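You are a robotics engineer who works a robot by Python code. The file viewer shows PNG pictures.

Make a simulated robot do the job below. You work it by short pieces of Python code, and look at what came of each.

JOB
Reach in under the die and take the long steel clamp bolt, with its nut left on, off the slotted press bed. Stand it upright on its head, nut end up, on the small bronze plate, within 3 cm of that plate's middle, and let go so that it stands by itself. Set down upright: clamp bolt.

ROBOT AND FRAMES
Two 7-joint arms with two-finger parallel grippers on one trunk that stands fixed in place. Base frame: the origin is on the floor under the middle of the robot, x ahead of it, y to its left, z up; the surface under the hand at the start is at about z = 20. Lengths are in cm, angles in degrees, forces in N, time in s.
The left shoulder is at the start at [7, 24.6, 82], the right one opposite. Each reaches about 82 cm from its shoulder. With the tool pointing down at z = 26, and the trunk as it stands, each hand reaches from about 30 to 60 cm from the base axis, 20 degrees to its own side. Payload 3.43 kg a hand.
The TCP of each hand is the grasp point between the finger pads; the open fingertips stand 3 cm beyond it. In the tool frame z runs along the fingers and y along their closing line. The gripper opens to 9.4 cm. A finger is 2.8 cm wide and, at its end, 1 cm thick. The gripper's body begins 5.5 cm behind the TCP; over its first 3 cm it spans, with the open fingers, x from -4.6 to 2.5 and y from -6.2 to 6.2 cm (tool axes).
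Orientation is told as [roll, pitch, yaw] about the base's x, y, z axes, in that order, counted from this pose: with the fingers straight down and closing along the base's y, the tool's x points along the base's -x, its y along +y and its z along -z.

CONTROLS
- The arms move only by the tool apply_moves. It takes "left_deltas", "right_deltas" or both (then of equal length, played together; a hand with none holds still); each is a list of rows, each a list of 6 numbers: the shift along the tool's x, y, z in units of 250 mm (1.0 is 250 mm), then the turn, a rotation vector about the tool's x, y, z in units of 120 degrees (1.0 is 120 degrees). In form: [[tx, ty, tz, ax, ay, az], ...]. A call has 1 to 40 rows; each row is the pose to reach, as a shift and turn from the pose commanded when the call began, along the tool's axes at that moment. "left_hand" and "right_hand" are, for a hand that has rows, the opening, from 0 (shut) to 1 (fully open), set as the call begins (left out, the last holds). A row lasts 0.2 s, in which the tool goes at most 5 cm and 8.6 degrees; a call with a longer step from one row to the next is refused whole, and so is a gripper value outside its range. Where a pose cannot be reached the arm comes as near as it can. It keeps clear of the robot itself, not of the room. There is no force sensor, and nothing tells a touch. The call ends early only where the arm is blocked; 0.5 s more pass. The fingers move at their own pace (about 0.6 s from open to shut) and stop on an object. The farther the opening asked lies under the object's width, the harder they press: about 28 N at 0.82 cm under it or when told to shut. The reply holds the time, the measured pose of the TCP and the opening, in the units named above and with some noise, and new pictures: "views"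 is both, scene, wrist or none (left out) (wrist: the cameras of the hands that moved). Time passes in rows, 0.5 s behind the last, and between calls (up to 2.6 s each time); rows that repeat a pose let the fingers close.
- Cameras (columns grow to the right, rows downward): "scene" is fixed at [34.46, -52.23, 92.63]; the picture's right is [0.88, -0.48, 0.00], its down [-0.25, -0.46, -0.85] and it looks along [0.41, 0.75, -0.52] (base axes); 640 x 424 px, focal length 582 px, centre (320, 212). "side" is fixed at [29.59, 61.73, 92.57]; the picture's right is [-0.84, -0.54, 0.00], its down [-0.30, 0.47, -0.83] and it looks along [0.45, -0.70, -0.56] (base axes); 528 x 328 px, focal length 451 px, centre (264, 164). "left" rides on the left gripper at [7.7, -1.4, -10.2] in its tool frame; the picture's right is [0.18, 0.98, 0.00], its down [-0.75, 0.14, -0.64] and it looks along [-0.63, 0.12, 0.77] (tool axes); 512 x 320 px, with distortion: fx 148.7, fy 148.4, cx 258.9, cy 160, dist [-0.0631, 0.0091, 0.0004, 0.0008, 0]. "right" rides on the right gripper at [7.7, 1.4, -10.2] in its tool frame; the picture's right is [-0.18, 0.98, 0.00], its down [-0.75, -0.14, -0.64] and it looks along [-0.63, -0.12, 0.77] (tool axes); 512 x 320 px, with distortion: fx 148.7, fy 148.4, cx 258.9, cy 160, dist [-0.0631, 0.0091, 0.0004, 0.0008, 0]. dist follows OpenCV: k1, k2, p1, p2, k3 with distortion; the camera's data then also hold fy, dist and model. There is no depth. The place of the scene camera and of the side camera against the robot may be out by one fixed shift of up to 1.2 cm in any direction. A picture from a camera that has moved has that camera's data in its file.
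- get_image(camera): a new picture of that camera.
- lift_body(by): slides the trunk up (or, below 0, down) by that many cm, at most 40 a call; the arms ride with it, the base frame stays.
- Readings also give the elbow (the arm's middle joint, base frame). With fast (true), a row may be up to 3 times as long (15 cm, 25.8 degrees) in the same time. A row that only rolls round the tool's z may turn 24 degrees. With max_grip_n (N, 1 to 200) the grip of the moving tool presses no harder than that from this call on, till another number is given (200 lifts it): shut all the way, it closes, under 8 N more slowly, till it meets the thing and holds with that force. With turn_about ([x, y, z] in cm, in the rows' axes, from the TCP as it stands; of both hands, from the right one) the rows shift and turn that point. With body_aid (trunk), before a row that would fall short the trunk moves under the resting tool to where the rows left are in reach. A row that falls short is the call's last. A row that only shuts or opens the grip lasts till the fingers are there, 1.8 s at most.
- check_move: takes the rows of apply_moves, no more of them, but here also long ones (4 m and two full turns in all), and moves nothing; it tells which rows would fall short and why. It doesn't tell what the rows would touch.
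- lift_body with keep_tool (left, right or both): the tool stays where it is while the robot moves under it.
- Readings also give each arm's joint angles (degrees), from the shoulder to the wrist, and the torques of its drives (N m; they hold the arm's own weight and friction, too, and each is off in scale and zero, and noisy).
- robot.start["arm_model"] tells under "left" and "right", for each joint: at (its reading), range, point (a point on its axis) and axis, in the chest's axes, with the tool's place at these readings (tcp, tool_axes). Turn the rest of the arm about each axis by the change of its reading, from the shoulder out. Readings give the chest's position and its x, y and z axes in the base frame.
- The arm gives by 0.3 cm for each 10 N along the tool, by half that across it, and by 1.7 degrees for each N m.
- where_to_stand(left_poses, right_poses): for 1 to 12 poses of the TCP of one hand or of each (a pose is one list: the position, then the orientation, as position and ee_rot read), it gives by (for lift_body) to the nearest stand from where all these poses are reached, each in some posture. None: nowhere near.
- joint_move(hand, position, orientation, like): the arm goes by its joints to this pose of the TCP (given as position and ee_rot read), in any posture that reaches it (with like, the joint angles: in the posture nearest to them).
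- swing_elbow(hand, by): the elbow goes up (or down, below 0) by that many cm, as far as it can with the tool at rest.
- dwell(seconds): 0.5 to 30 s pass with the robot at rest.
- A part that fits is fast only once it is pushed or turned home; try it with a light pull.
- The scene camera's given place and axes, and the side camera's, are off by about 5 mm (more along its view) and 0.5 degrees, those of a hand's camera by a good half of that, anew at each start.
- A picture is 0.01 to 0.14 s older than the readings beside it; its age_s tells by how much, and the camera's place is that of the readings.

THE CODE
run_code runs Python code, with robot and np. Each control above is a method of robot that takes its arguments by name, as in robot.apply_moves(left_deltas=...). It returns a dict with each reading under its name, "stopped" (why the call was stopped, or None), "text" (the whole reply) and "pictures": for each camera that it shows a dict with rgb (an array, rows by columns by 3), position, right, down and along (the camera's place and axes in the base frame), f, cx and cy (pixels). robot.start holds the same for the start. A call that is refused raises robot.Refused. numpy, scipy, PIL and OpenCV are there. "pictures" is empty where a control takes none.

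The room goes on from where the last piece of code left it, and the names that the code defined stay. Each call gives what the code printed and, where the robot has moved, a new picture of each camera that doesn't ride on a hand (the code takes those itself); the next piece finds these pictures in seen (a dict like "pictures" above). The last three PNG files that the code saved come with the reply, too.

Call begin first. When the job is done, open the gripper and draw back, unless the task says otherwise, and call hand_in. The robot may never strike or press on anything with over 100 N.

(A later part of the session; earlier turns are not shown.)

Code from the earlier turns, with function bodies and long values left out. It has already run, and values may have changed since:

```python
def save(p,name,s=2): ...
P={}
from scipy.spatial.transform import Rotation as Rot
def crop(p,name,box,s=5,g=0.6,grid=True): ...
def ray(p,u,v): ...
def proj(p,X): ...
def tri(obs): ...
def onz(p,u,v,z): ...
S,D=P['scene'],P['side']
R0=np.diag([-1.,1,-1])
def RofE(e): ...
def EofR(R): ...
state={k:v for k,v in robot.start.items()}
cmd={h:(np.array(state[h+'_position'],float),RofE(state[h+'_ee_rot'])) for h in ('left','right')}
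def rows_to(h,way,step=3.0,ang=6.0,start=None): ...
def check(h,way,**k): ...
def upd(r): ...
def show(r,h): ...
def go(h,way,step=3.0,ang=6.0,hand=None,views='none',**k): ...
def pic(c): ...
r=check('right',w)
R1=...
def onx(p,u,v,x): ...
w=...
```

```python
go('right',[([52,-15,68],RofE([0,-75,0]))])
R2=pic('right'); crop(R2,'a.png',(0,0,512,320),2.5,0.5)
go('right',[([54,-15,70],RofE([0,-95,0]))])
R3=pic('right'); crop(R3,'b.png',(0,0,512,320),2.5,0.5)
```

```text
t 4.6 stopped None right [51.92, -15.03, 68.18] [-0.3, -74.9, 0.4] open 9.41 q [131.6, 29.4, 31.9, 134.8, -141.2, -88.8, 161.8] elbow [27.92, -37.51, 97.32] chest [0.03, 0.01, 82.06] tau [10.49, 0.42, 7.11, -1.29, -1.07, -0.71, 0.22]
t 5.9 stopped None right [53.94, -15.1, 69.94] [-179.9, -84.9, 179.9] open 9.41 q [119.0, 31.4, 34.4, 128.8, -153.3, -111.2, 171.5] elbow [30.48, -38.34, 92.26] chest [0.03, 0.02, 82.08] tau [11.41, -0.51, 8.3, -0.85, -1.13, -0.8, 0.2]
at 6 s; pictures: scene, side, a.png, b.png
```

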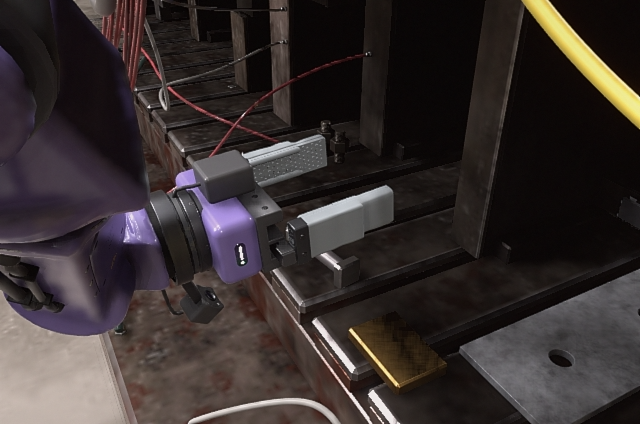

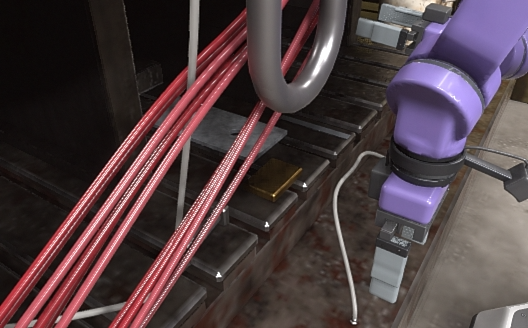

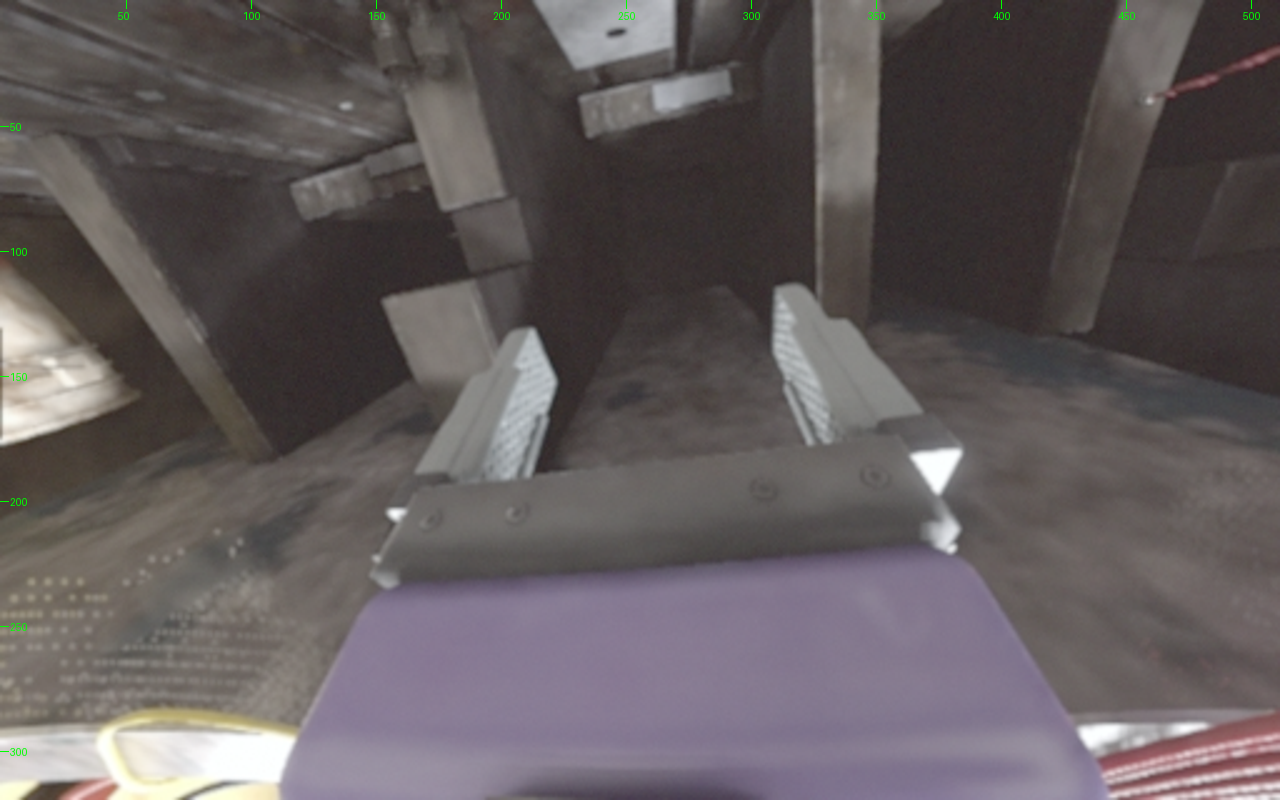

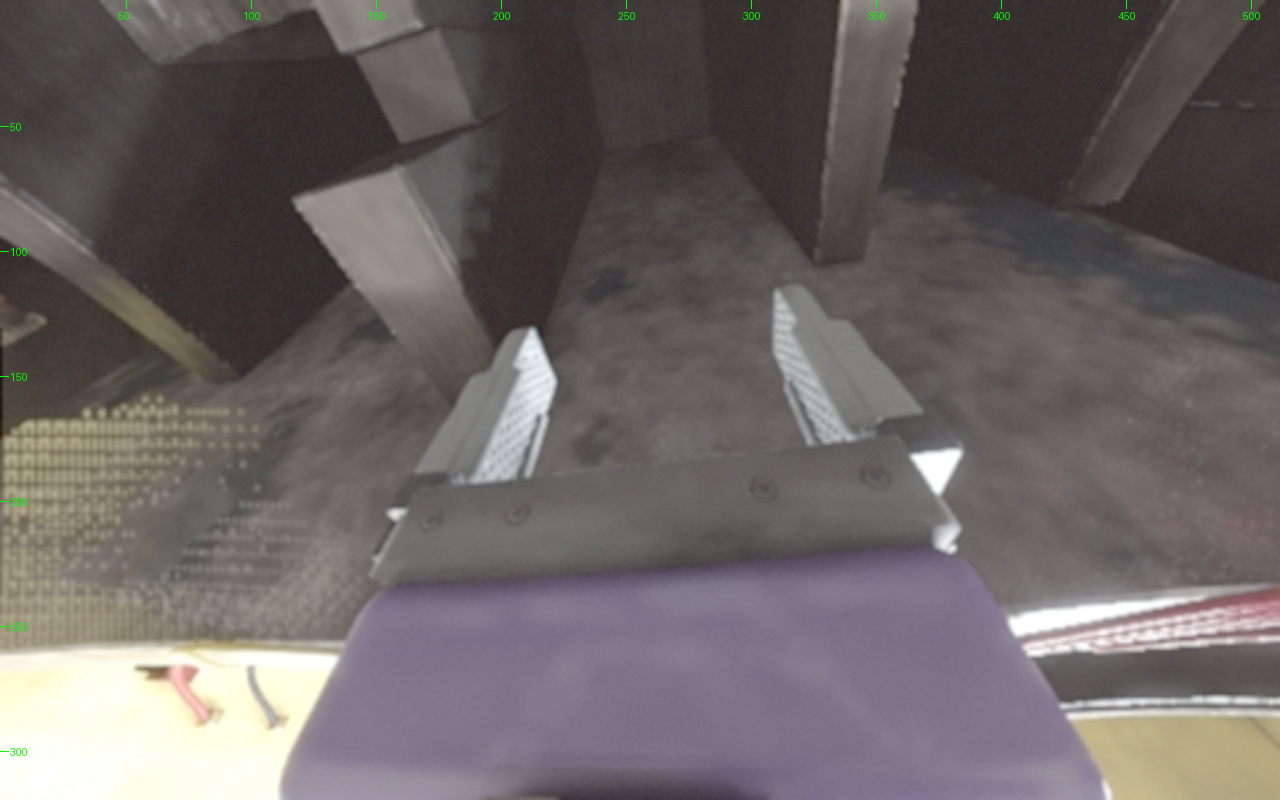

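```python
print('post top',tri([(R1,424,191),(R2,416,133),(R3,423,82)]),tri([(R1,446,188),(R2,436,131),(R3,447,80)]))
print('post top2',tri([(R1,112,226),(R2,112,182),(R3,95,151)]))
print('post3 top',onz(R3,326,105,89),onz(R3,345,104,89))
for z in (87,89,91):
  print('edge',z,[onz(R2,u,v,z) for u,v in ((5,292),(440,290),(490,286))],[onz(R3,u,v,z) for u,v in ((5,260),(130,256),(410,243),(490,236))])
print('red',[ray(R3,u,v)[1].round(2) for u,v in ((410,256),(505,240))],R3['position'])
print('red',[ray(R2,u,v)[1].round(2) for u,v in ((440,310),(505,288))],R2['position'])
print('yellow',[ray(R2,u,v)[1].round(2) for u,v in ((42,297),(65,286),(115,292))])
print('yellowS',[ray(S,u,v)[1].round(2) for u,v in ((530,0),(580,65),(640,115))])
print('redL',[ray(P['left'],u,v)[1].round(2) for u,v in ((395,258),(420,222),(455,201),(505,203))],P['left']['position'])
print('hook',[ray(D,u,v)[1].round(2) for u,v in ((285,100),(262,0),(333,0))])
```

```text
post top (array([103.55,  47.73,  89.87]), [0.72, 0.49, 0.25]) (array([100.17,  53.23,  88.82]), [0.43, 0.18, 0.25])
post top2 (array([ 90.92, -90.77,  87.3 ]), [0.65, 0.76, 0.26])
post3 top [95.56  6.68 89.  ] [94.12 12.87 89.  ]
edge 87 [array([ 50.  , -66.42,  87.  ]), array([48.88,  3.09, 87.  ]), array([49.11,  8.35, 87.  ])] [array([ 50.4 , -75.73,  87.  ]), array([ 50.21, -42.45,  87.  ]), array([49.49,  3.13, 87.  ]), array([49.38, 13.41, 87.  ])]
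edge 89 [array([ 50.83, -70.86,  89.  ]), array([49.61,  4.51, 89.  ]), array([49.86, 10.2 , 89.  ])] [array([ 50.87, -80.6 ,  89.  ]), array([ 50.66, -44.7 ,  89.  ]), array([49.89,  4.46, 89.  ]), array([49.77, 15.54, 89.  ])]
edge 91 [array([ 51.65, -75.3 ,  91.  ]), array([50.34,  5.92, 91.  ]), array([50.61, 12.06, 91.  ])] [array([ 51.34, -85.46,  91.  ]), array([ 51.12, -46.96,  91.  ]), array([50.29,  5.78, 91.  ]), array([50.16, 17.67, 91.  ])]
red [array([0.12, 0.53, 0.84]), array([0.12, 0.74, 0.67])] [ 44.4  -13.76  61.52]
red [array([0.24, 0.52, 0.82]), array([0.26, 0.68, 0.69])] [ 40.22 -13.71  63.26]
yellow [array([ 0.18, -0.86,  0.48]), array([ 0.21, -0.84,  0.5 ]), array([ 0.25, -0.74,  0.62])]
yellowS [array([ 0.73,  0.66, -0.19]), array([ 0.77,  0.58, -0.27]), array([ 0.81,  0.49, -0.33])]
redL [array([ 0.63,  0.75, -0.2 ]), array([ 0.47,  0.83, -0.3 ]), array([ 0.33,  0.89, -0.32]), array([ 0.25,  0.93, -0.26])] [28.28 20.95 67.63]
hook [array([ 0.45, -0.78, -0.44]), array([ 0.53, -0.81, -0.24]), array([ 0.4 , -0.89, -0.24])]
at 6 s; pictures: none, as the robot has not moved
```

```python
w=[([50,-10,68],RofE([0,-65,40]))]
r=check('right',w)
if 'short' not in r['text']:
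    go('right',w)
    R4=pic('right'); crop(R4,'a.png',(0,0,512,320),2.5,0.6)
```

```text
right hand would fall short: row 4, 5, 6, 7, 8, 9 (row 4: joint 5, 7 at its end (1 is at the shoulder); short by 0.3 cm and 3.0 degrees; another posture of the arm reaches the last pose; with body_aid the robot looks for a place from which the rows are in reach)
at 6 s; pictures: scene, side
```

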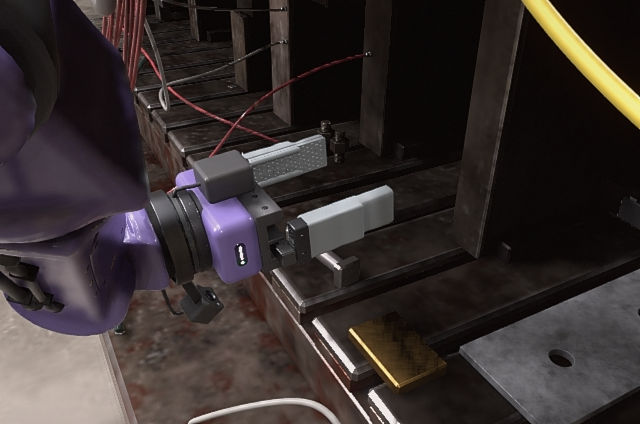

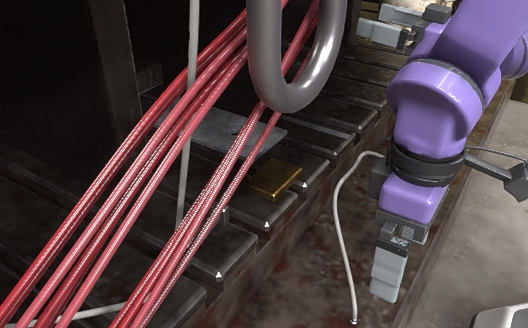

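```python
go('right',[([52,-15,68],RofE([0,-75,0])),([49,-15,67],RofE([0,-50,0])),([42,-15,67],RofE([0,-15,0]))])
AM=robot.start['arm_model']
def fk(h,q,cz):
    m=AM[h]; R=np.eye(3); t=np.zeros(3); pts=[]; axs=[]
    for i in range(7):
        p=np.array(m['point'][i]); a=np.array(m['axis'][i]); a=a/np.linalg.norm(a)
        pts.append(R@p+t+[0,0,cz]); axs.append(R@a)
        Ri=Rot.from_rotvec(a*np.radians(q[i]-m['at'][i])).as_matrix()
        t=R@(p-Ri@p)+t; R=R@Ri
    return R@np.array(m['tcp'])+t+[0,0,cz], R@np.array(m['tool_axes']).T, np.array(pts), np.array(axs)
p,R,pts,_=fk('right',state['right_joint angles'],82.09); print(p,EofR(R),pts[3])
from scipy.optimize import least_squares
def ik(h,p,R,cz,q0,wq=0.002):
    rg=np.array(AM[h]['range'])
    def f(q):
        pp,RR,_,_=fk(h,q,cz)
        return np.r_[pp-p,Rot.from_matrix(RR@R.T).as_rotvec()*30,(q-q0)*wq]
    s=least_squares(f,np.clip(q0,rg[:,0]+1,rg[:,1]-1),bounds=(rg[:,0],rg[:,1]))
    return s.x,np.linalg.norm(s.fun[:6])
R5=pic('right'); crop(R5,'a.png',(0,0,512,320),2.5,0.6)
print('white cable ends',tri([(P['left'],204,95),(P['right'],327,72),(D,353,321)]),tri([(P['left'],51,75),(P['right'],198,100)]))
w=[([42,20,60],RofE([0,-35,0]))]
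check('left',w);
```

```text
t 9.5 stopped None right [42.0, -15.16, 66.97] [0.0, -15.2, 0.1] open 9.41 q [148.1, 36.7, 38.4, 130.8, -58.5, -62.1, 90.4] elbow [21.64, -40.46, 101.61] chest [0.03, 0.02, 82.08] tau [8.95, -1.23, 8.05, -2.89, -0.38, -0.11, 0.11]
[ 41.967478   -15.13040143  67.12970452] [  0.10609271 -15.19811365  -0.07082339] [ 21.81772267 -40.45834107 101.51495596]
white cable ends (array([44.34,  7.19, 20.77]), [0.32, 0.25, 0.28]) (array([ 45.37, -39.85,  20.43]), [0.33, 0.33])
every row is in reach
at 10 s; pictures: scene, side, a.png
```

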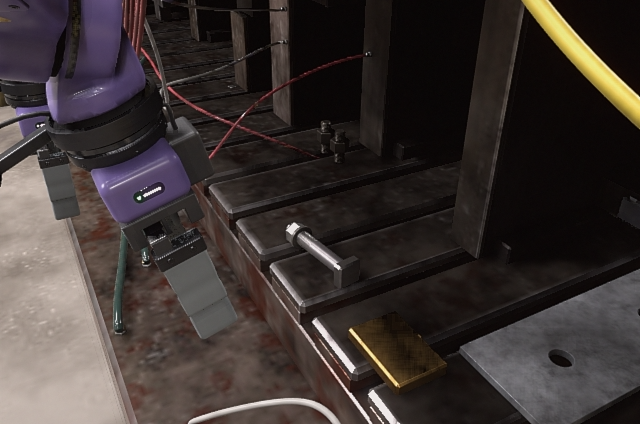

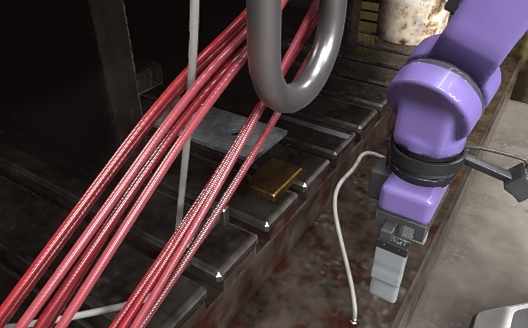

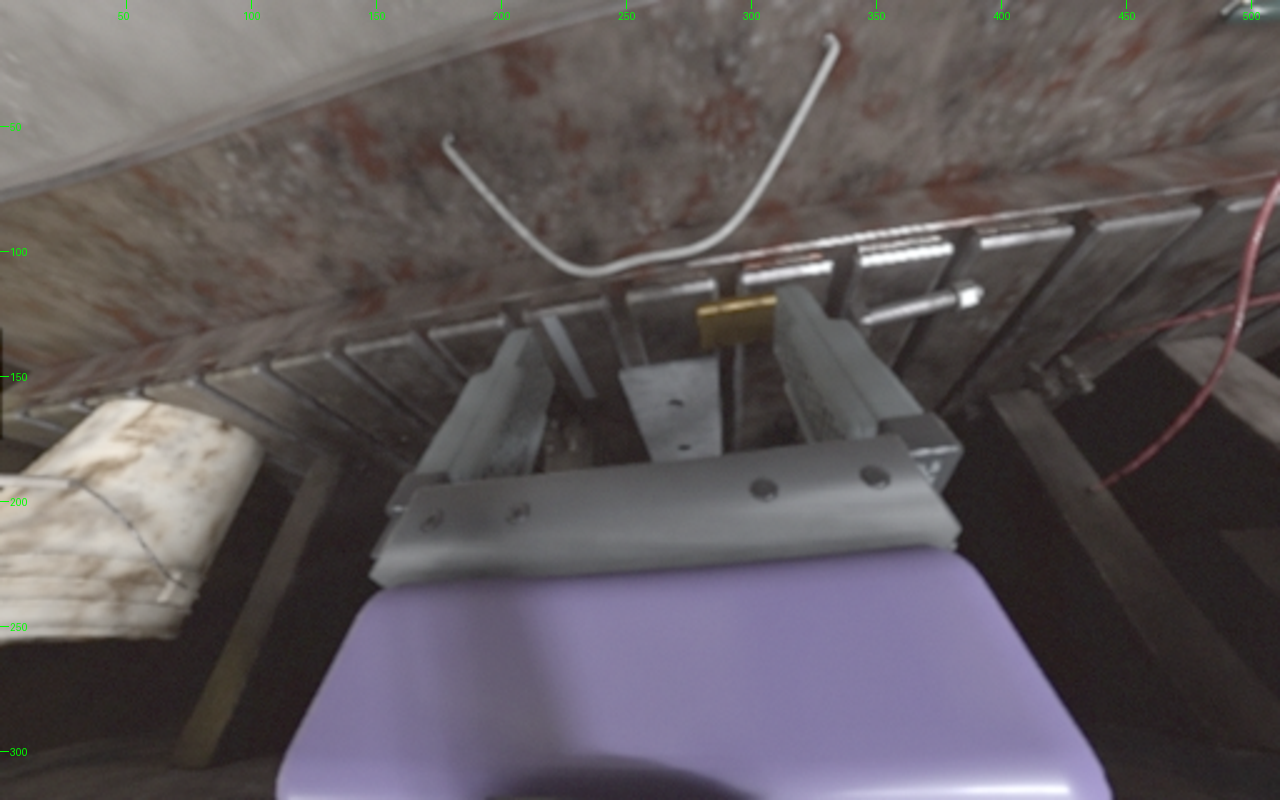

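```python
go('left',[([42,20,59],RofE([0,-30,0]))])
L1=pic('left'); crop(L1,'a.png',(0,0,512,320),2.5,0.6)
w=[([47,19,59],RofE([0,-60,0]))]
r=check('left',w)
if 'short' not in r['text']:
    go('left',w)
    L2=pic('left'); crop(L2,'b.png',(0,0,512,320),2.5,0.6)
```

```text
t 11.1 stopped None left [41.94, 19.94, 58.94] [-0.2, -29.7, 0.1] open 9.39 q [156.9, -9.5, 8.4, 141.0, 0.0, 16.6, 4.5] elbow [20.71, 19.48, 107.03] chest [0.03, 0.02, 82.08] tau [8.28, 3.84, 0.12, -3.96, -0.03, 0.54, 0.1]
every row is in reach
t 12.6 stopped None left [46.94, 19.07, 58.97] [0.2, -59.6, -0.2] open 9.39 q [140.2, -10.3, 9.9, 139.0, -5.6, 69.5, -17.7] elbow [27.31, 18.87, 101.9] chest [0.02, 0.01, 82.1] tau [9.8, 2.65, 0.39, -2.74, -0.03, 0.86, 0.05]
at 13 s; pictures: scene, side, a.png, b.png
```

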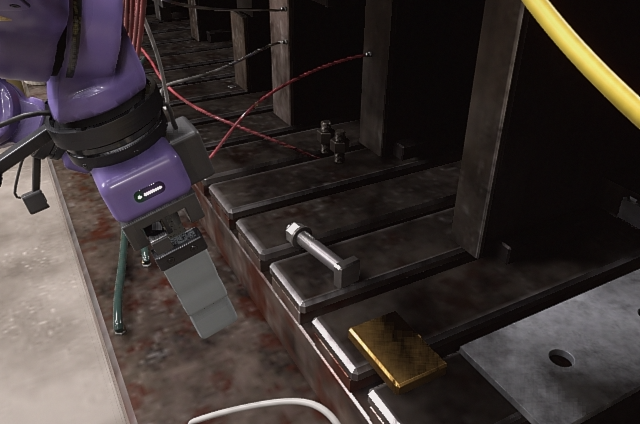

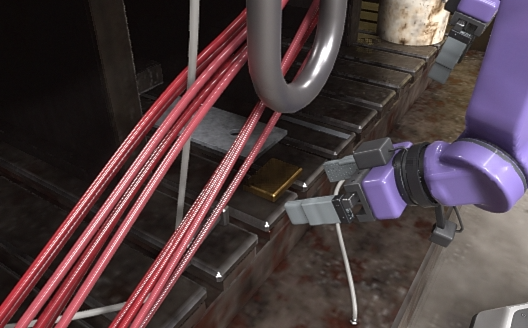

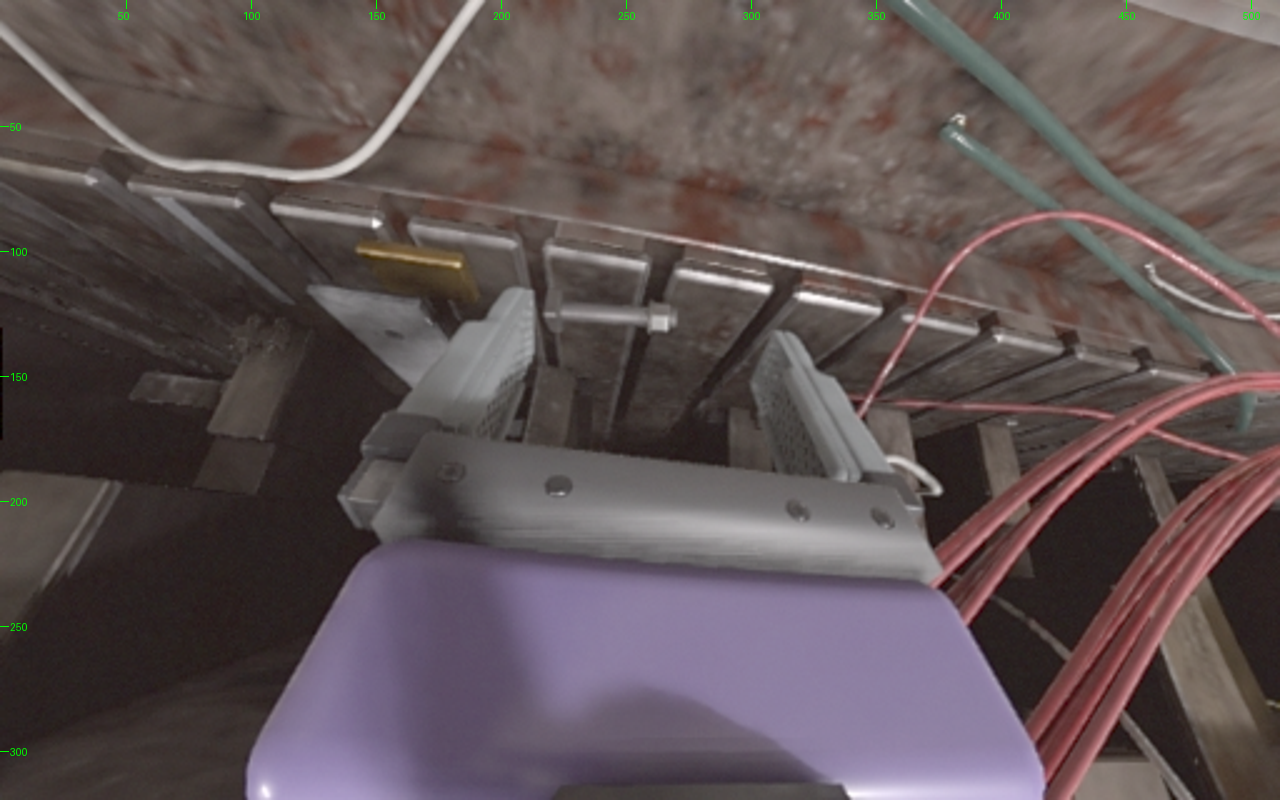

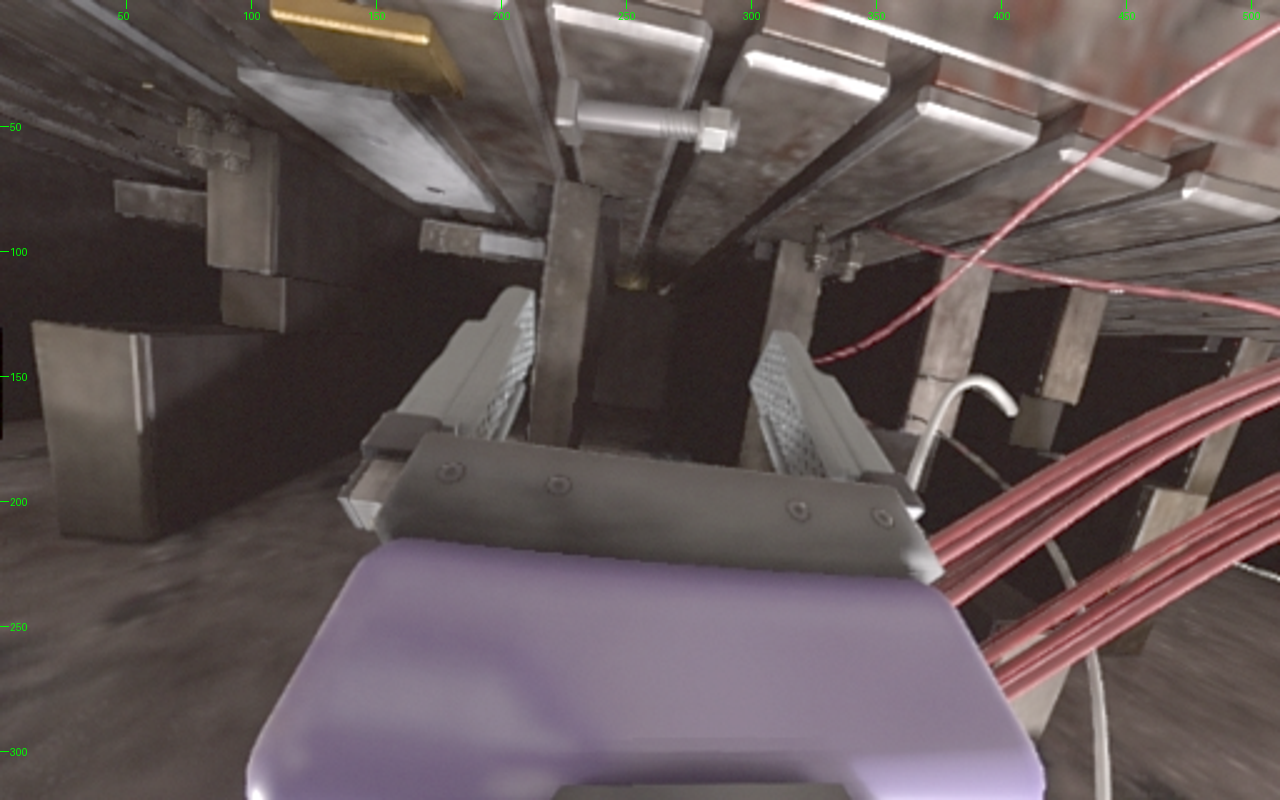

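```python
def curve_match(pa,A,pb,B):
    B=np.array(B,float); t=np.linspace(0,len(B)-1,200); Bi=np.c_[np.interp(t,range(len(B)),B[:,0]),np.interp(t,range(len(B)),B[:,1])]
    rb=[ray(pb,*b) for b in Bi]
    for a in A:
        o,d=ray(pa,*a); best=None
        for o2,d2 in rb:
            n=np.cross(d,d2); e=abs((o2-o)@n)/np.linalg.norm(n)
            s=np.cross(o2-o,d2)@n/(n@n)
            if best is None or e<best[0]: best=(e,o+s*d)
        print(a,best[1].round(1),round(best[0],2))
print('red near bundle (L2 vs side)')
curve_match(L2,[(378,225),(410,202),(450,177),(505,155)],D,[(315,0),(270,85),(235,160),(195,230),(130,328)])
print('red bundle 2')
curve_match(L2,[(400,270),(450,233),(505,203)],D,[(275,0),(245,35),(190,95),(120,175),(60,255),(10,320)])
print('white cable',tri([(L2,405,164),(D,179,228)]))
curve_match(L2,[(365,190),(375,163),(390,152)],D,[(194,0),(191,100),(184,170),(179,228)])
print('white floor loop')
curve_match(L1,[(190,3),(165,40),(135,68),(100,68),(65,63),(30,33)],R5,[(332,17),(315,55),(295,90),(275,101),(235,109),(215,98),(180,58)])
print('bolt nut',tri([(L1,263.5,127),(L2,286,52),(S,294,232),(R5,387,118)]))
print('yellow',)
curve_match(S,[(530,0),(580,65),(640,115)],R2,[(60,313),(42,297),(65,286),(115,292)])
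w=[([48,17,60],RofE([0,-88,0]))]
check('left',w);
```

```text
red near bundle (L2 vs side)
(378, 225) [50.7 37.9 66.9] 0.0
(410, 202) [51.3 43.  63.2] 0.07
(450, 177) [50.9 48.4 58.6] 1.76
(505, 155) [47.4 49.2 54.6] 6.97
red bundle 2
(400, 270) [51.1 45.9 75.1] 0.02
(450, 233) [52.1 55.5 68.5] 0.62
(505, 203) [49.1 57.2 61. ] 8.28
white cable (array([53.24, 39.26, 60.05]), [3.0, 3.0])
(365, 190) [54.6 38.  63.1] 0.0
(375, 163) [54.6 38.4 58.5] 3.16
(390, 152) [53.2 39.2 56.4] 5.66
white floor loop
(190, 3) [47.5  3.5 26. ] 0.01
(165, 40) [52.7 -1.7 31. ] 0.03
(135, 68) [ 60.  -11.4  32.9] 0.0
(100, 68) [ 57.1 -15.6  37.5] 0.02
(65, 63) [ 56.8 -22.7  38. ] 0.0
(30, 33) [42.7 -5.6 48.8] 0.01
bolt nut (array([70.69, 24.43, 37.23]), [0.36, 0.18, 0.51, 0.88])
yellow
(530, 0) [ 48.5 -39.5  89. ] 3.29
(580, 65) [ 49.4 -41.   87.4] 0.89
(640, 115) [ 49.6 -43.1  86.5] 0.01
every row is in reach
at 13 s; pictures: scene, side
```

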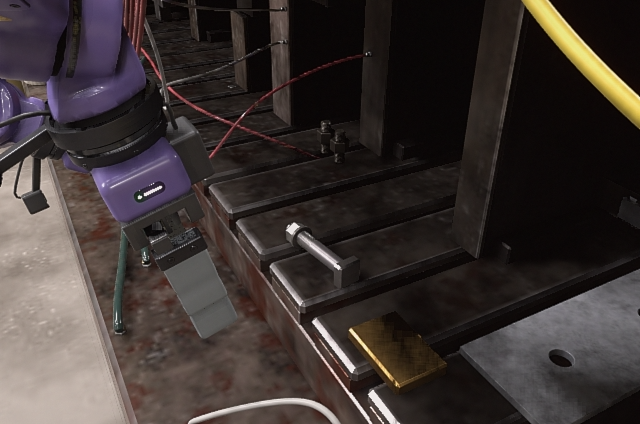

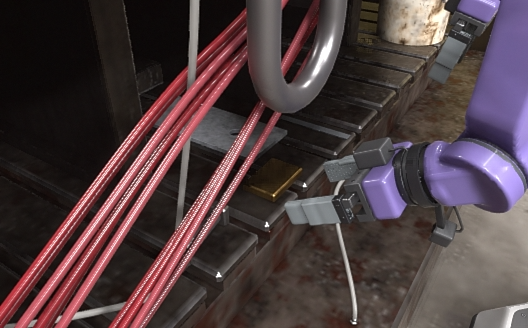

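```python
go('left',w)
L3=pic('left'); crop(L3,'a.png',(0,0,512,320),2.5,0.6)
for u,v in [(315,0),(270,85),(235,160),(195,230),(130,328)]: print('red',onx(D,u,v,51))
for u,v in [(194,0),(191,100),(184,170),(179,228)]: print('white',onx(D,u,v,54.6))
for x in (42,46,49): print('loop',onx(D,285,112,x),onx(D,262,0,x),onx(D,333,0,x))
```

```text
t 14.1 stopped None left [48.03, 17.09, 59.84] [-4.0, -87.8, 3.9] open 9.39 q [121.7, -15.1, 10.4, 131.0, -23.3, 121.5, -39.3] elbow [32.13, 16.76, 94.31] chest [0.03, 0.01, 82.05] tau [10.97, 2.3, 0.59, -1.19, -0.02, 0.83, 0.06]
red [51.   18.59 80.66]
red [51.   27.23 74.47]
red [51.   33.38 69.16]
red [51.   39.73 65.2 ]
red [51.   48.38 61.24]
white [54.6  33.16 83.23]
white [54.6  34.68 74.97]
white [54.6  36.58 68.53]
white [54.6  38.22 62.54]
loop [42.   39.94 79.6 ] [42.   42.54 86.88] [42.   34.13 85.12]
loop [46.   32.92 75.41] [46.   36.36 85.05] [46.   25.24 82.72]
loop [49.   27.65 72.28] [49.   31.72 83.68] [49.   18.57 80.92]
at 14 s; pictures: scene, side, a.png
```

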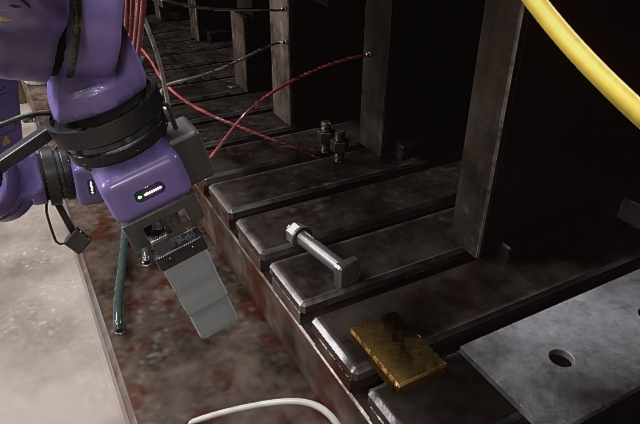

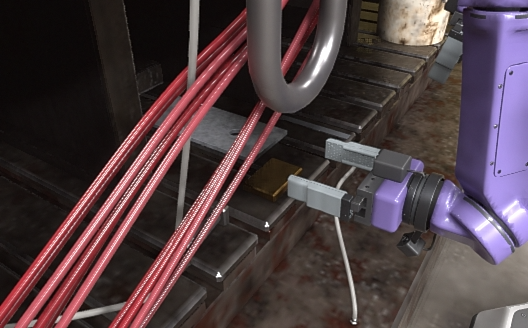

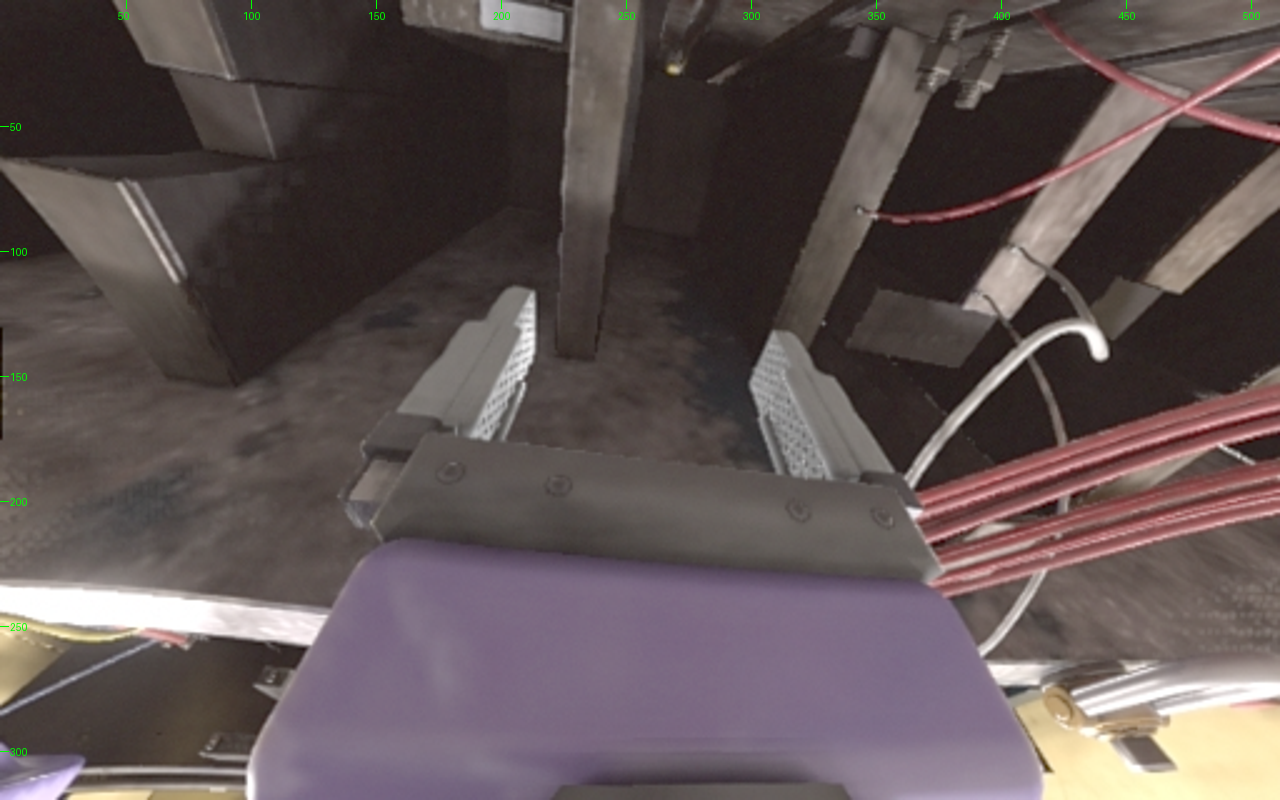

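```python
def Rg(th,psi=0,sgn=1):
    x=np.array([-np.sin(np.radians(psi)),np.cos(np.radians(psi)),0])*sgn
    f=np.array([np.cos(np.radians(psi)),np.sin(np.radians(psi)),0])
    z=f*np.sin(np.radians(th))+np.array([0,0,-1])*np.cos(np.radians(th))
    return np.c_[x,np.cross(z,x),z]
def Rp(phi,sgn=1):
    z=np.array([np.cos(np.radians(phi)),np.sin(np.radians(phi)),0]); x=np.array([0,0,1.])*sgn
    return np.c_[x,np.cross(z,x),z]
def sim(h,q,start,way,cz,verbose=True,step=3,ang=6):
    pa,Ra=start; q=np.array(q,float)
    for pb,Rb in way:
        pb=np.array(pb,float); rv=Rot.from_matrix(Rb@Ra.T).as_rotvec()
        n=max(1,int(np.ceil(max(np.linalg.norm(pb-pa)/step,np.degrees(np.linalg.norm(rv))/ang)))); em=0; dq=0
        for i in range(1,n+1):
            qn,e=ik(h,pa+(pb-pa)*i/n,Rot.from_rotvec(rv*i/n).as_matrix()@Ra,cz,q); em=max(em,e); dq=max(dq,abs(qn-q).max()); q=qn
        pts=fk(h,q,cz)[2]
        if verbose: print(pb.round(1),'err',round(em,2),'dq',round(dq),'q',q.round(0),'elb',pts[3].round(0),'wr',pts[5].round(0))
        pa,Ra=pb,Rb
    return q
q0=np.array(state['left_joint angles'])
B=np.array([72.5,17,36.3])
for cz in (57,):
  for sgn in (1,-1):
    print('cz',cz,'sgn',sgn)
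    st=(cmd['left'][0]+[0,0,0],cmd['left'][1])
    q=sim('left',q0,st,[([45,19,62],RofE([0,-40,0]))],82)
    G=Rg(17,5,sgn); Pp=Rp(-25,sgn)
    st=(np.array([45,19,62+cz-82+10.]),RofE([0,-40,0]))
    q,e=ik('left',*st,cz,q)
    sim('left',q,st,[([55,17,48],RofE([0,-25,0])),([62,17,48],Rg(20,5,sgn)),(B-G[:,2]*10,G),(B-G[:,2]*2,G),(B-G[:,2]*2+[-3,0,12],G),(np.array([69,3,52])-Pp[:,2]*2,Pp),(np.array([71.1,-6.4,44])-Pp[:,2]*2,Pp),(np.array([71.1,-6.4,44])-Pp[:,2]*12,Pp)],cz)
print('thin red')
curve_match(L2,[(345,135),(380,110),(420,75),(460,42),(505,15)],S,[(368,54),(330,62),(290,80),(260,100),(235,127),(207,162)])
print([ray(L3,u,v)[1].round(2) for u,v in ((425,283),(460,275),(505,268))],L3['position'])
```

```text
cz 57 sgn 1
[45. 19. 62.] err 0.0 dq 12 q [154.  13.  15. 141.  29.  37. -48.] elb [ 22.  30. 106.] wr [33. 19. 77.]
[55. 17. 48.] err 0.0 dq 11 q [ 148.   27.   33.  108.   99.   55. -138.] elb [23. 37. 78.] wr [47. 17. 65.]
[62. 17. 48.] err 12.24 dq 8 q [ 152.   -3.   10.  112.   90.    9. -172.] elb [23. 23. 81.] wr [46. 18. 57.]
[69.6 16.7 45.9] err 15.15 dq 4 q [ 141.   -4.    8.   99.   90.    7. -172.] elb [27. 22. 78.] wr [52. 18. 55.]
[71.9 16.9 38.2] err 14.56 dq 4 q [ 130.   -5.    6.   90.   90.    6. -172.] elb [31. 22. 73.] wr [54. 18. 49.]
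[68.9 16.9 50.2] err 16.52 dq 4 q [ 146.   -3.    8.  102.   90.    7. -172.] elb [25. 23. 79.] wr [50. 18. 58.]
[67.2  3.8 52. ] err 15.19 dq 94 q [ 140.  -23.    7.  100. -164.  -65.   32.] elb [26. 13. 76.] wr [49. 11. 51.]
[69.3 -5.6 44. ] err 1.28 dq 5 q [ 121.  -23.   13.   79. -162.  -60.   15.] elb [31. 13. 68.] wr [52.  2. 44.]
[60.2 -1.3 44. ] err 0.0 dq 8 q [ 133.  -18.   19.  106. -157.  -78.   19.] elb [29. 15. 73.] wr [43.  7. 44.]
cz 57 sgn -1
[45. 19. 62.] err 0.0 dq 12 q [154.  13.  15. 141.  29.  37. -48.] elb [ 22.  30. 106.] wr [33. 19. 77.]
[55. 17. 48.] err 0.0 dq 11 q [ 148.   27.   33.  108.   99.   55. -138.] elb [23. 37. 78.] wr [47. 17. 65.]
[62. 17. 48.] err 0.0 dq 5 q [139.  17.  32.  85. 114.  61. -62.] elb [27. 31. 77.] wr [56. 16. 66.]
[69.6 16.7 45.9] err 0.0 dq 12 q [121.   9.  34.  55. 117.  71. -79.] elb [33. 27. 70.] wr [64. 16. 64.]
[71.9 16.9 38.2] err 0.0 dq 4 q [109.   6.  34.  45. 118.  67. -80.] elb [35. 26. 64.] wr [66. 16. 56.]
[68.9 16.9 50.2] err 0.0 dq 4 q [126.   9.  34.  55. 117.  76. -82.] elb [32. 27. 72.] wr [63. 16. 68.]
[67.2  3.8 52. ] err 0.0 dq 12 q [136.  -2.  19.  99. -28.  59. -19.] elb [29. 23. 76.] wr [50. 12. 52.]
[69.3 -5.6 44. ] err 0.0 dq 5 q [118. -15.  21.  79. -18.  60. -26.] elb [33. 16. 68.] wr [52.  2. 44.]
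[60.2 -1.3 44. ] err 0.0 dq 8 q [131. -14.  21. 106. -23.  78. -29.] elb [30. 16. 73.] wr [43.  7. 44.]
thin red
(345, 135) [112.8  73.6  48.9] 0.01
(380, 110) [71.4 52.9 44.9] 0.05
(420, 75) [67.1 57.9 35.9] 0.76
(460, 42) [69.5 70.5 23.6] 6.36
(505, 15) [69.2 80.2 15.5] 10.38
[array([0.12, 0.8 , 0.59]), array([0.13, 0.86, 0.49]), array([0.13, 0.91, 0.39])] [37.42 15.4  52.52]
at 14 s; pictures: none, as the robot has not moved
```

```python
rng=np.random.default_rng(0)
def sols(h,p,R,cz,n=30):
    rg=np.array(AM[h]['range']); out=[]
    for i in range(n):
        q0=np.r_[120,10,0,70,0,0,0]+np.r_[rng.normal(0,15,4),rng.uniform(-160,160,3)]
        q,e=ik(h,p,R,cz,q0)
        if e<0.05 and all(abs(q-o)[4:].max()>35 for o in out): out.append(q)
    return out
G=Rg(17,5,1)
for cz in (57,):
  print('grasp')
  for q in sols('left',B-G[:,2]*2,G,cz): print(q.round(0),fk('left',q,cz)[2][3].round(0))
  for phi in (-15,-25,-40):
    Pp=Rp(phi,1); print('place',phi)
    for q in sols('left',np.array([71.1,-6.4,44])-Pp[:,2]*2,Pp,cz): print(q.round(0),fk('left',q,cz)[2][3].round(0))
```

```text
grasp
[109.   6.  35.  45. 116.  67. 100.] [35. 26. 64.]
[ 109.  -23.  -36.   45. -154.   67.   70.] [34. 15. 64.]
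[113.  -2.  14.  45.  -3. -62. -53.] [35. 23. 66.]
[88. 16. 93. 45. 51. 91. 98.] [36. 30. 56.]
[109. -23. -36.  45.  62. -67. -73.] [34. 15. 64.]
[114.  -9.  -1.  45. 164.  61.  87.] [34. 20. 66.]
[101.  13.  59.  45. -50. -77. -34.] [35. 29. 61.]
place -15
[ 96.   7.  60.  78. -25.  66. 105.] [36. 25. 58.]
[ 120.  -23.   19.   78. -146.  -62.    0.] [31. 12. 68.]
[120. -23.  19.  78.   1.  62. 147.] [31. 12. 68.]
[ 56.   9. 113.  78. 164. -52. -86.] [32. 26. 42.]
place -25
[108.   2.  41.  79. -27.  57. 132.] [35. 24. 64.]
[ 121.  -22.   14.   79. -163.  -60.   14.] [31. 13. 68.]
place -40
[116.  -9.  19.  76. 164. -57.  22.] [34. 19. 67.]
[  52.   15.  124.   76. -164.  -13. -141.] [30. 30. 41.]
[104.  10.  46.  76. -53.  43. 153.] [35. 28. 62.]
[ 48.  12. 131.  76.  23.  15.  11.] [30. 28. 39.]
at 14 s; pictures: none, as the robot has not moved
```

```python
w=[([42,-29,72],RofE([0,-15,0]))]
r=check('right',w)
if 'short' not in r['text']: go('right',w)
p,R=cmd['left']
def rz(a): return Rot.from_euler('z',a,degrees=True).as_matrix()
R1_=Rp(-10,-1)
w=[([50,15,58],R1_),([50,15,58],R1_@rz(-90)),([50,15,58],R1_@rz(-180))]
r=check('left',w,ang=8)
sim('left',state['left_joint angles'],cmd['left'],w,82)
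if 'short' not in r['text']: go('left',w,ang=8)
```

```text
every row is in reach
t 15.7 stopped None right [42.01, -28.98, 72.02] [0.1, -15.2, 0.2] open 9.41 q [156.4, 75.7, 36.6, 131.2, -54.3, -96.3, 78.5] elbow [12.61, -52.27, 89.05] chest [0.03, 0.03, 82.09] tau [7.35, -7.47, 10.44, -1.84, -0.32, -0.05, 0.21]
every row is in reach
[50. 15. 58.] err 0.0 dq 5 q [116. -19.   4. 124. -33. 122. -36.] elb [33. 15. 91.] wr [31. 18. 58.]
[50. 15. 58.] err 0.0 dq 5 q [111.  12.  16. 124. -55. 120.  27.] elb [35. 30. 89.] wr [31. 18. 58.]
[50. 15. 58.] err 0.0 dq 5 q [101.  33.  29. 124. -65. 109. 104.] elb [32. 39. 84.] wr [31. 18. 58.]
t 21.5 stopped None left [50.05, 14.99, 57.98] [20.4, 89.9, -169.5] open 9.39 q [97.5, 37.4, 33.4, 123.9, -65.8, 105.6, 101.9] elbow [31.1, 40.93, 82.73] chest [-0.01, -0.03, 81.92] tau [11.07, 1.04, 4.69, 1.13, -0.56, 0.29, 0.14]
at 21 s; pictures: scene, side
```

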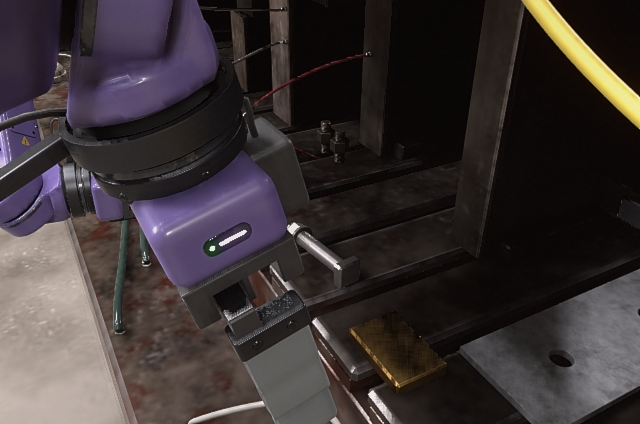

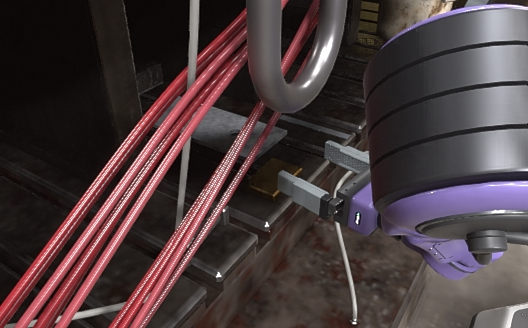

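```python
def lift(by,keep=None):
    r=robot.lift_body(by=by,**({'keep_tool':keep} if keep else {})); upd(r)
    for h in ('left','right'):
        show(r,h); cmd[h]=(np.array(r[h+'_position'],float),RofE(r[h+'_ee_rot']))
    return r
r=lift(-12); print(r['text'])
L4=pic('left'); crop(L4,'a.png',(0,0,512,320),2.5,0.6)
```

```text
t 23.2 stopped None left [50.01, 15.05, 46.06] [4.4, 89.8, 174.6] open 9.39 q [97.7, 37.7, 33.4, 124.2, -65.8, 105.5, 101.7] elbow [31.14, 41.06, 70.7] chest [-0.0, -0.12, 70.03] tau [11.12, -0.28, 5.07, 1.19, -0.55, 0.29, 0.19]
t 23.2 stopped None right [42.09, -29.14, 59.93] [0.0, -15.2, 0.2] open 9.41 q [156.5, 75.6, 36.5, 131.1, -54.3, -96.3, 78.5] elbow [13.02, -51.97, 77.15] chest [-0.0, -0.12, 70.03] tau [7.16, -7.64, 9.9, -1.74, -0.51, 0.06, 0.09]
t: 23.2
left_position: [50.01, 15.05, 46.06]
left_ee_rot: [4.4, 89.8, 174.6]
left_opening: 9.39
left_joint angles: [97.7, 37.7, 33.4, 124.2, -65.8, 105.5, 101.7]
left_joint torques: [11.12, -0.28, 5.07, 1.19, -0.55, 0.29, 0.19]
left_elbow: [31.14, 41.06, 70.7]
right_position: [42.09, -29.14, 59.93]
right_ee_rot: [0.0, -15.2, 0.2]
right_opening: 9.41
right_joint angles: [156.5, 75.6, 36.5, 131.1, -54.3, -96.3, 78.5]
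right_joint torques: [7.16, -7.64, 9.9, -1.74, -0.51, 0.06, 0.09]
right_elbow: [13.02, -51.97, 77.15]
trunk travel left (down, up): [-28.0, 56.0]
chest position: [-0.0, -0.12, 70.03]
chest axes: [[1.0, 0.0, -0.0002], [0.0, 1.0, 0.0001], [0.0002, -0.0001, 1.0]]
at 23 s; pictures: scene, side, a.png
```

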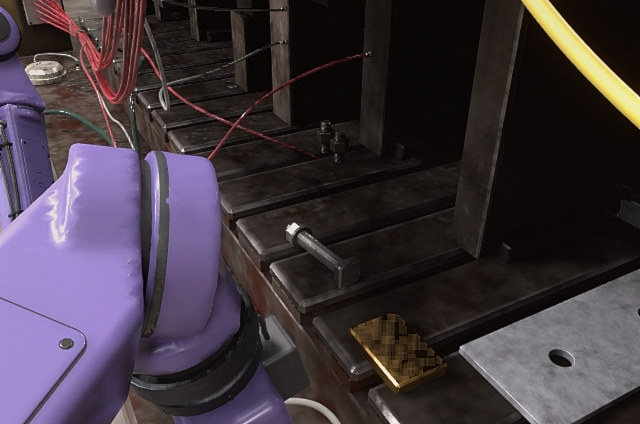

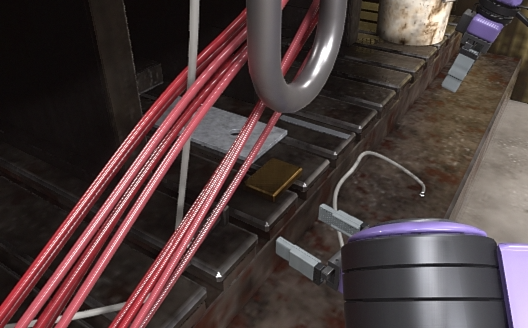

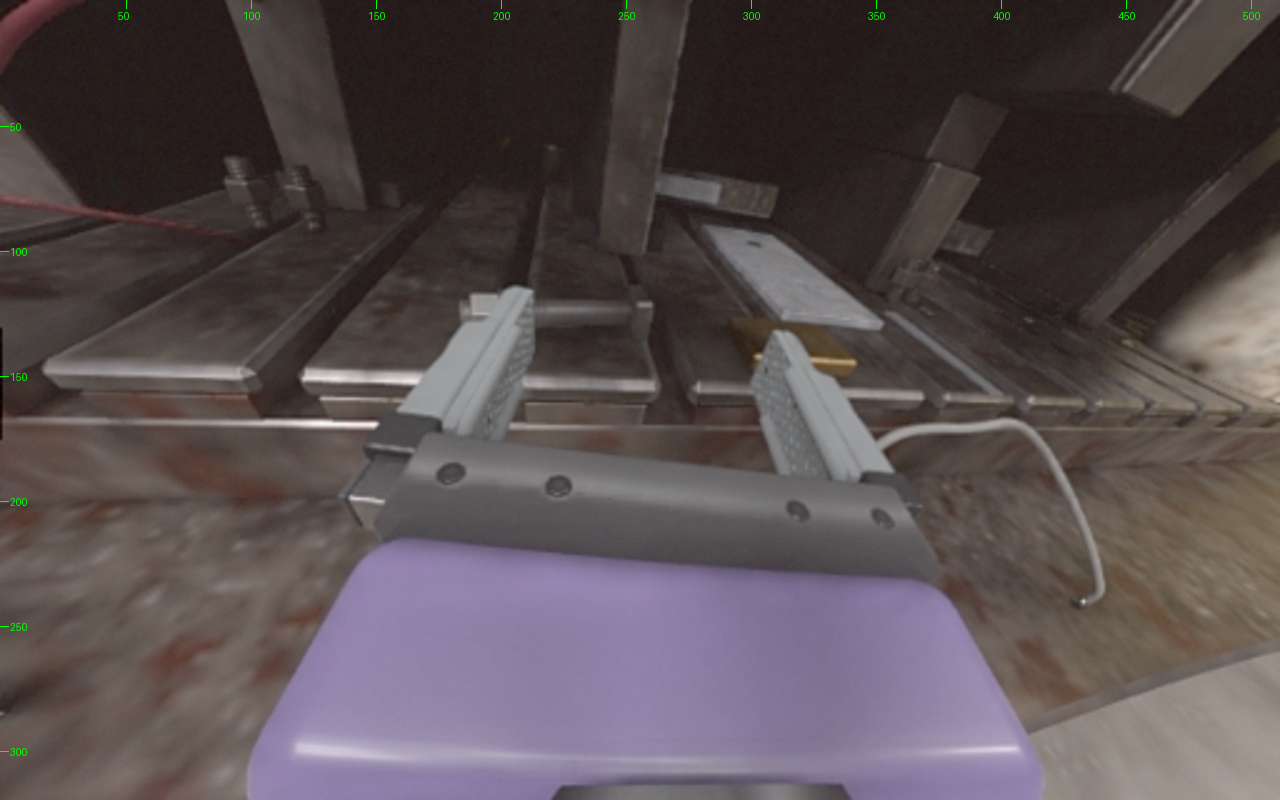

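```python
print('loop bottom',tri([(seen['scene'],107,24),(D,285,111)]))
r=lift(-6)
w=[([59,14,49],Rp(-10,1))]
r=check('left',w)
sim('left',state['left_joint angles'],cmd['left'],w,state['chest position'][2])
if 'short' not in r['text']:
    go('left',w)
    r=lift(-7,'left'); print(r['stopped'])
    L5=pic('left'); crop(L5,'a.png',(0,0,512,320),2.5,0.6)
```

```text
loop bottom (array([47.51, 30.18, 73.85]), [0.06, 0.06])
t 24.4 stopped None left [50.02, 14.97, 39.98] [4.3, 89.9, 174.5] open 9.39 q [97.5, 37.7, 33.5, 124.1, -65.9, 105.4, 101.7] elbow [30.99, 41.15, 64.78] chest [0.02, -0.01, 64.04] tau [11.48, -0.31, 4.67, 1.11, -0.56, 0.38, 0.12]
t 24.4 stopped None right [42.0, -29.07, 54.12] [-0.1, -15.2, 0.2] open 9.41 q [156.0, 75.7, 37.0, 131.2, -54.3, -96.6, 78.7] elbow [13.0, -51.76, 71.17] chest [0.02, -0.01, 64.04] tau [6.81, -6.6, 10.09, -1.55, -0.5, 0.06, 0.11]
every row is in reach
[59. 14. 49.] err 0.0 dq 5 q [110.  39.  41. 118. -44.  82. 108.] elb [30. 41. 70.] wr [40. 17. 49.]
t 26.0 stopped None left [58.96, 14.11, 48.9] [-22.3, 89.8, 147.5] open 9.39 q [110.5, 39.0, 40.3, 118.5, -43.8, 82.2, 108.9] elbow [30.18, 41.26, 70.33] chest [0.02, -0.01, 64.05] tau [13.97, -0.1, 6.17, -1.14, -0.51, 0.31, 0.07]
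t 27.8 stopped None left [58.98, 14.1, 48.9] [-34.1, 89.8, 135.6] open 9.39 q [120.8, 43.2, 42.6, 123.5, -32.7, 75.6, 105.2] elbow [27.56, 43.14, 66.75] chest [0.04, -0.05, 57.07] tau [13.31, -0.57, 6.65, -2.39, -0.56, 0.31, 0.03]
t 27.8 stopped None right [41.98, -29.15, 47.01] [-0.1, -15.2, 0.2] open 9.41 q [155.8, 75.8, 37.2, 131.1, -54.3, -96.7, 78.7] elbow [12.59, -52.5, 64.27] chest [0.04, -0.05, 57.07] tau [7.5, -7.07, 10.28, -1.66, -0.36, -0.05, 0.15]
None
at 28 s; pictures: scene, side, a.png
```

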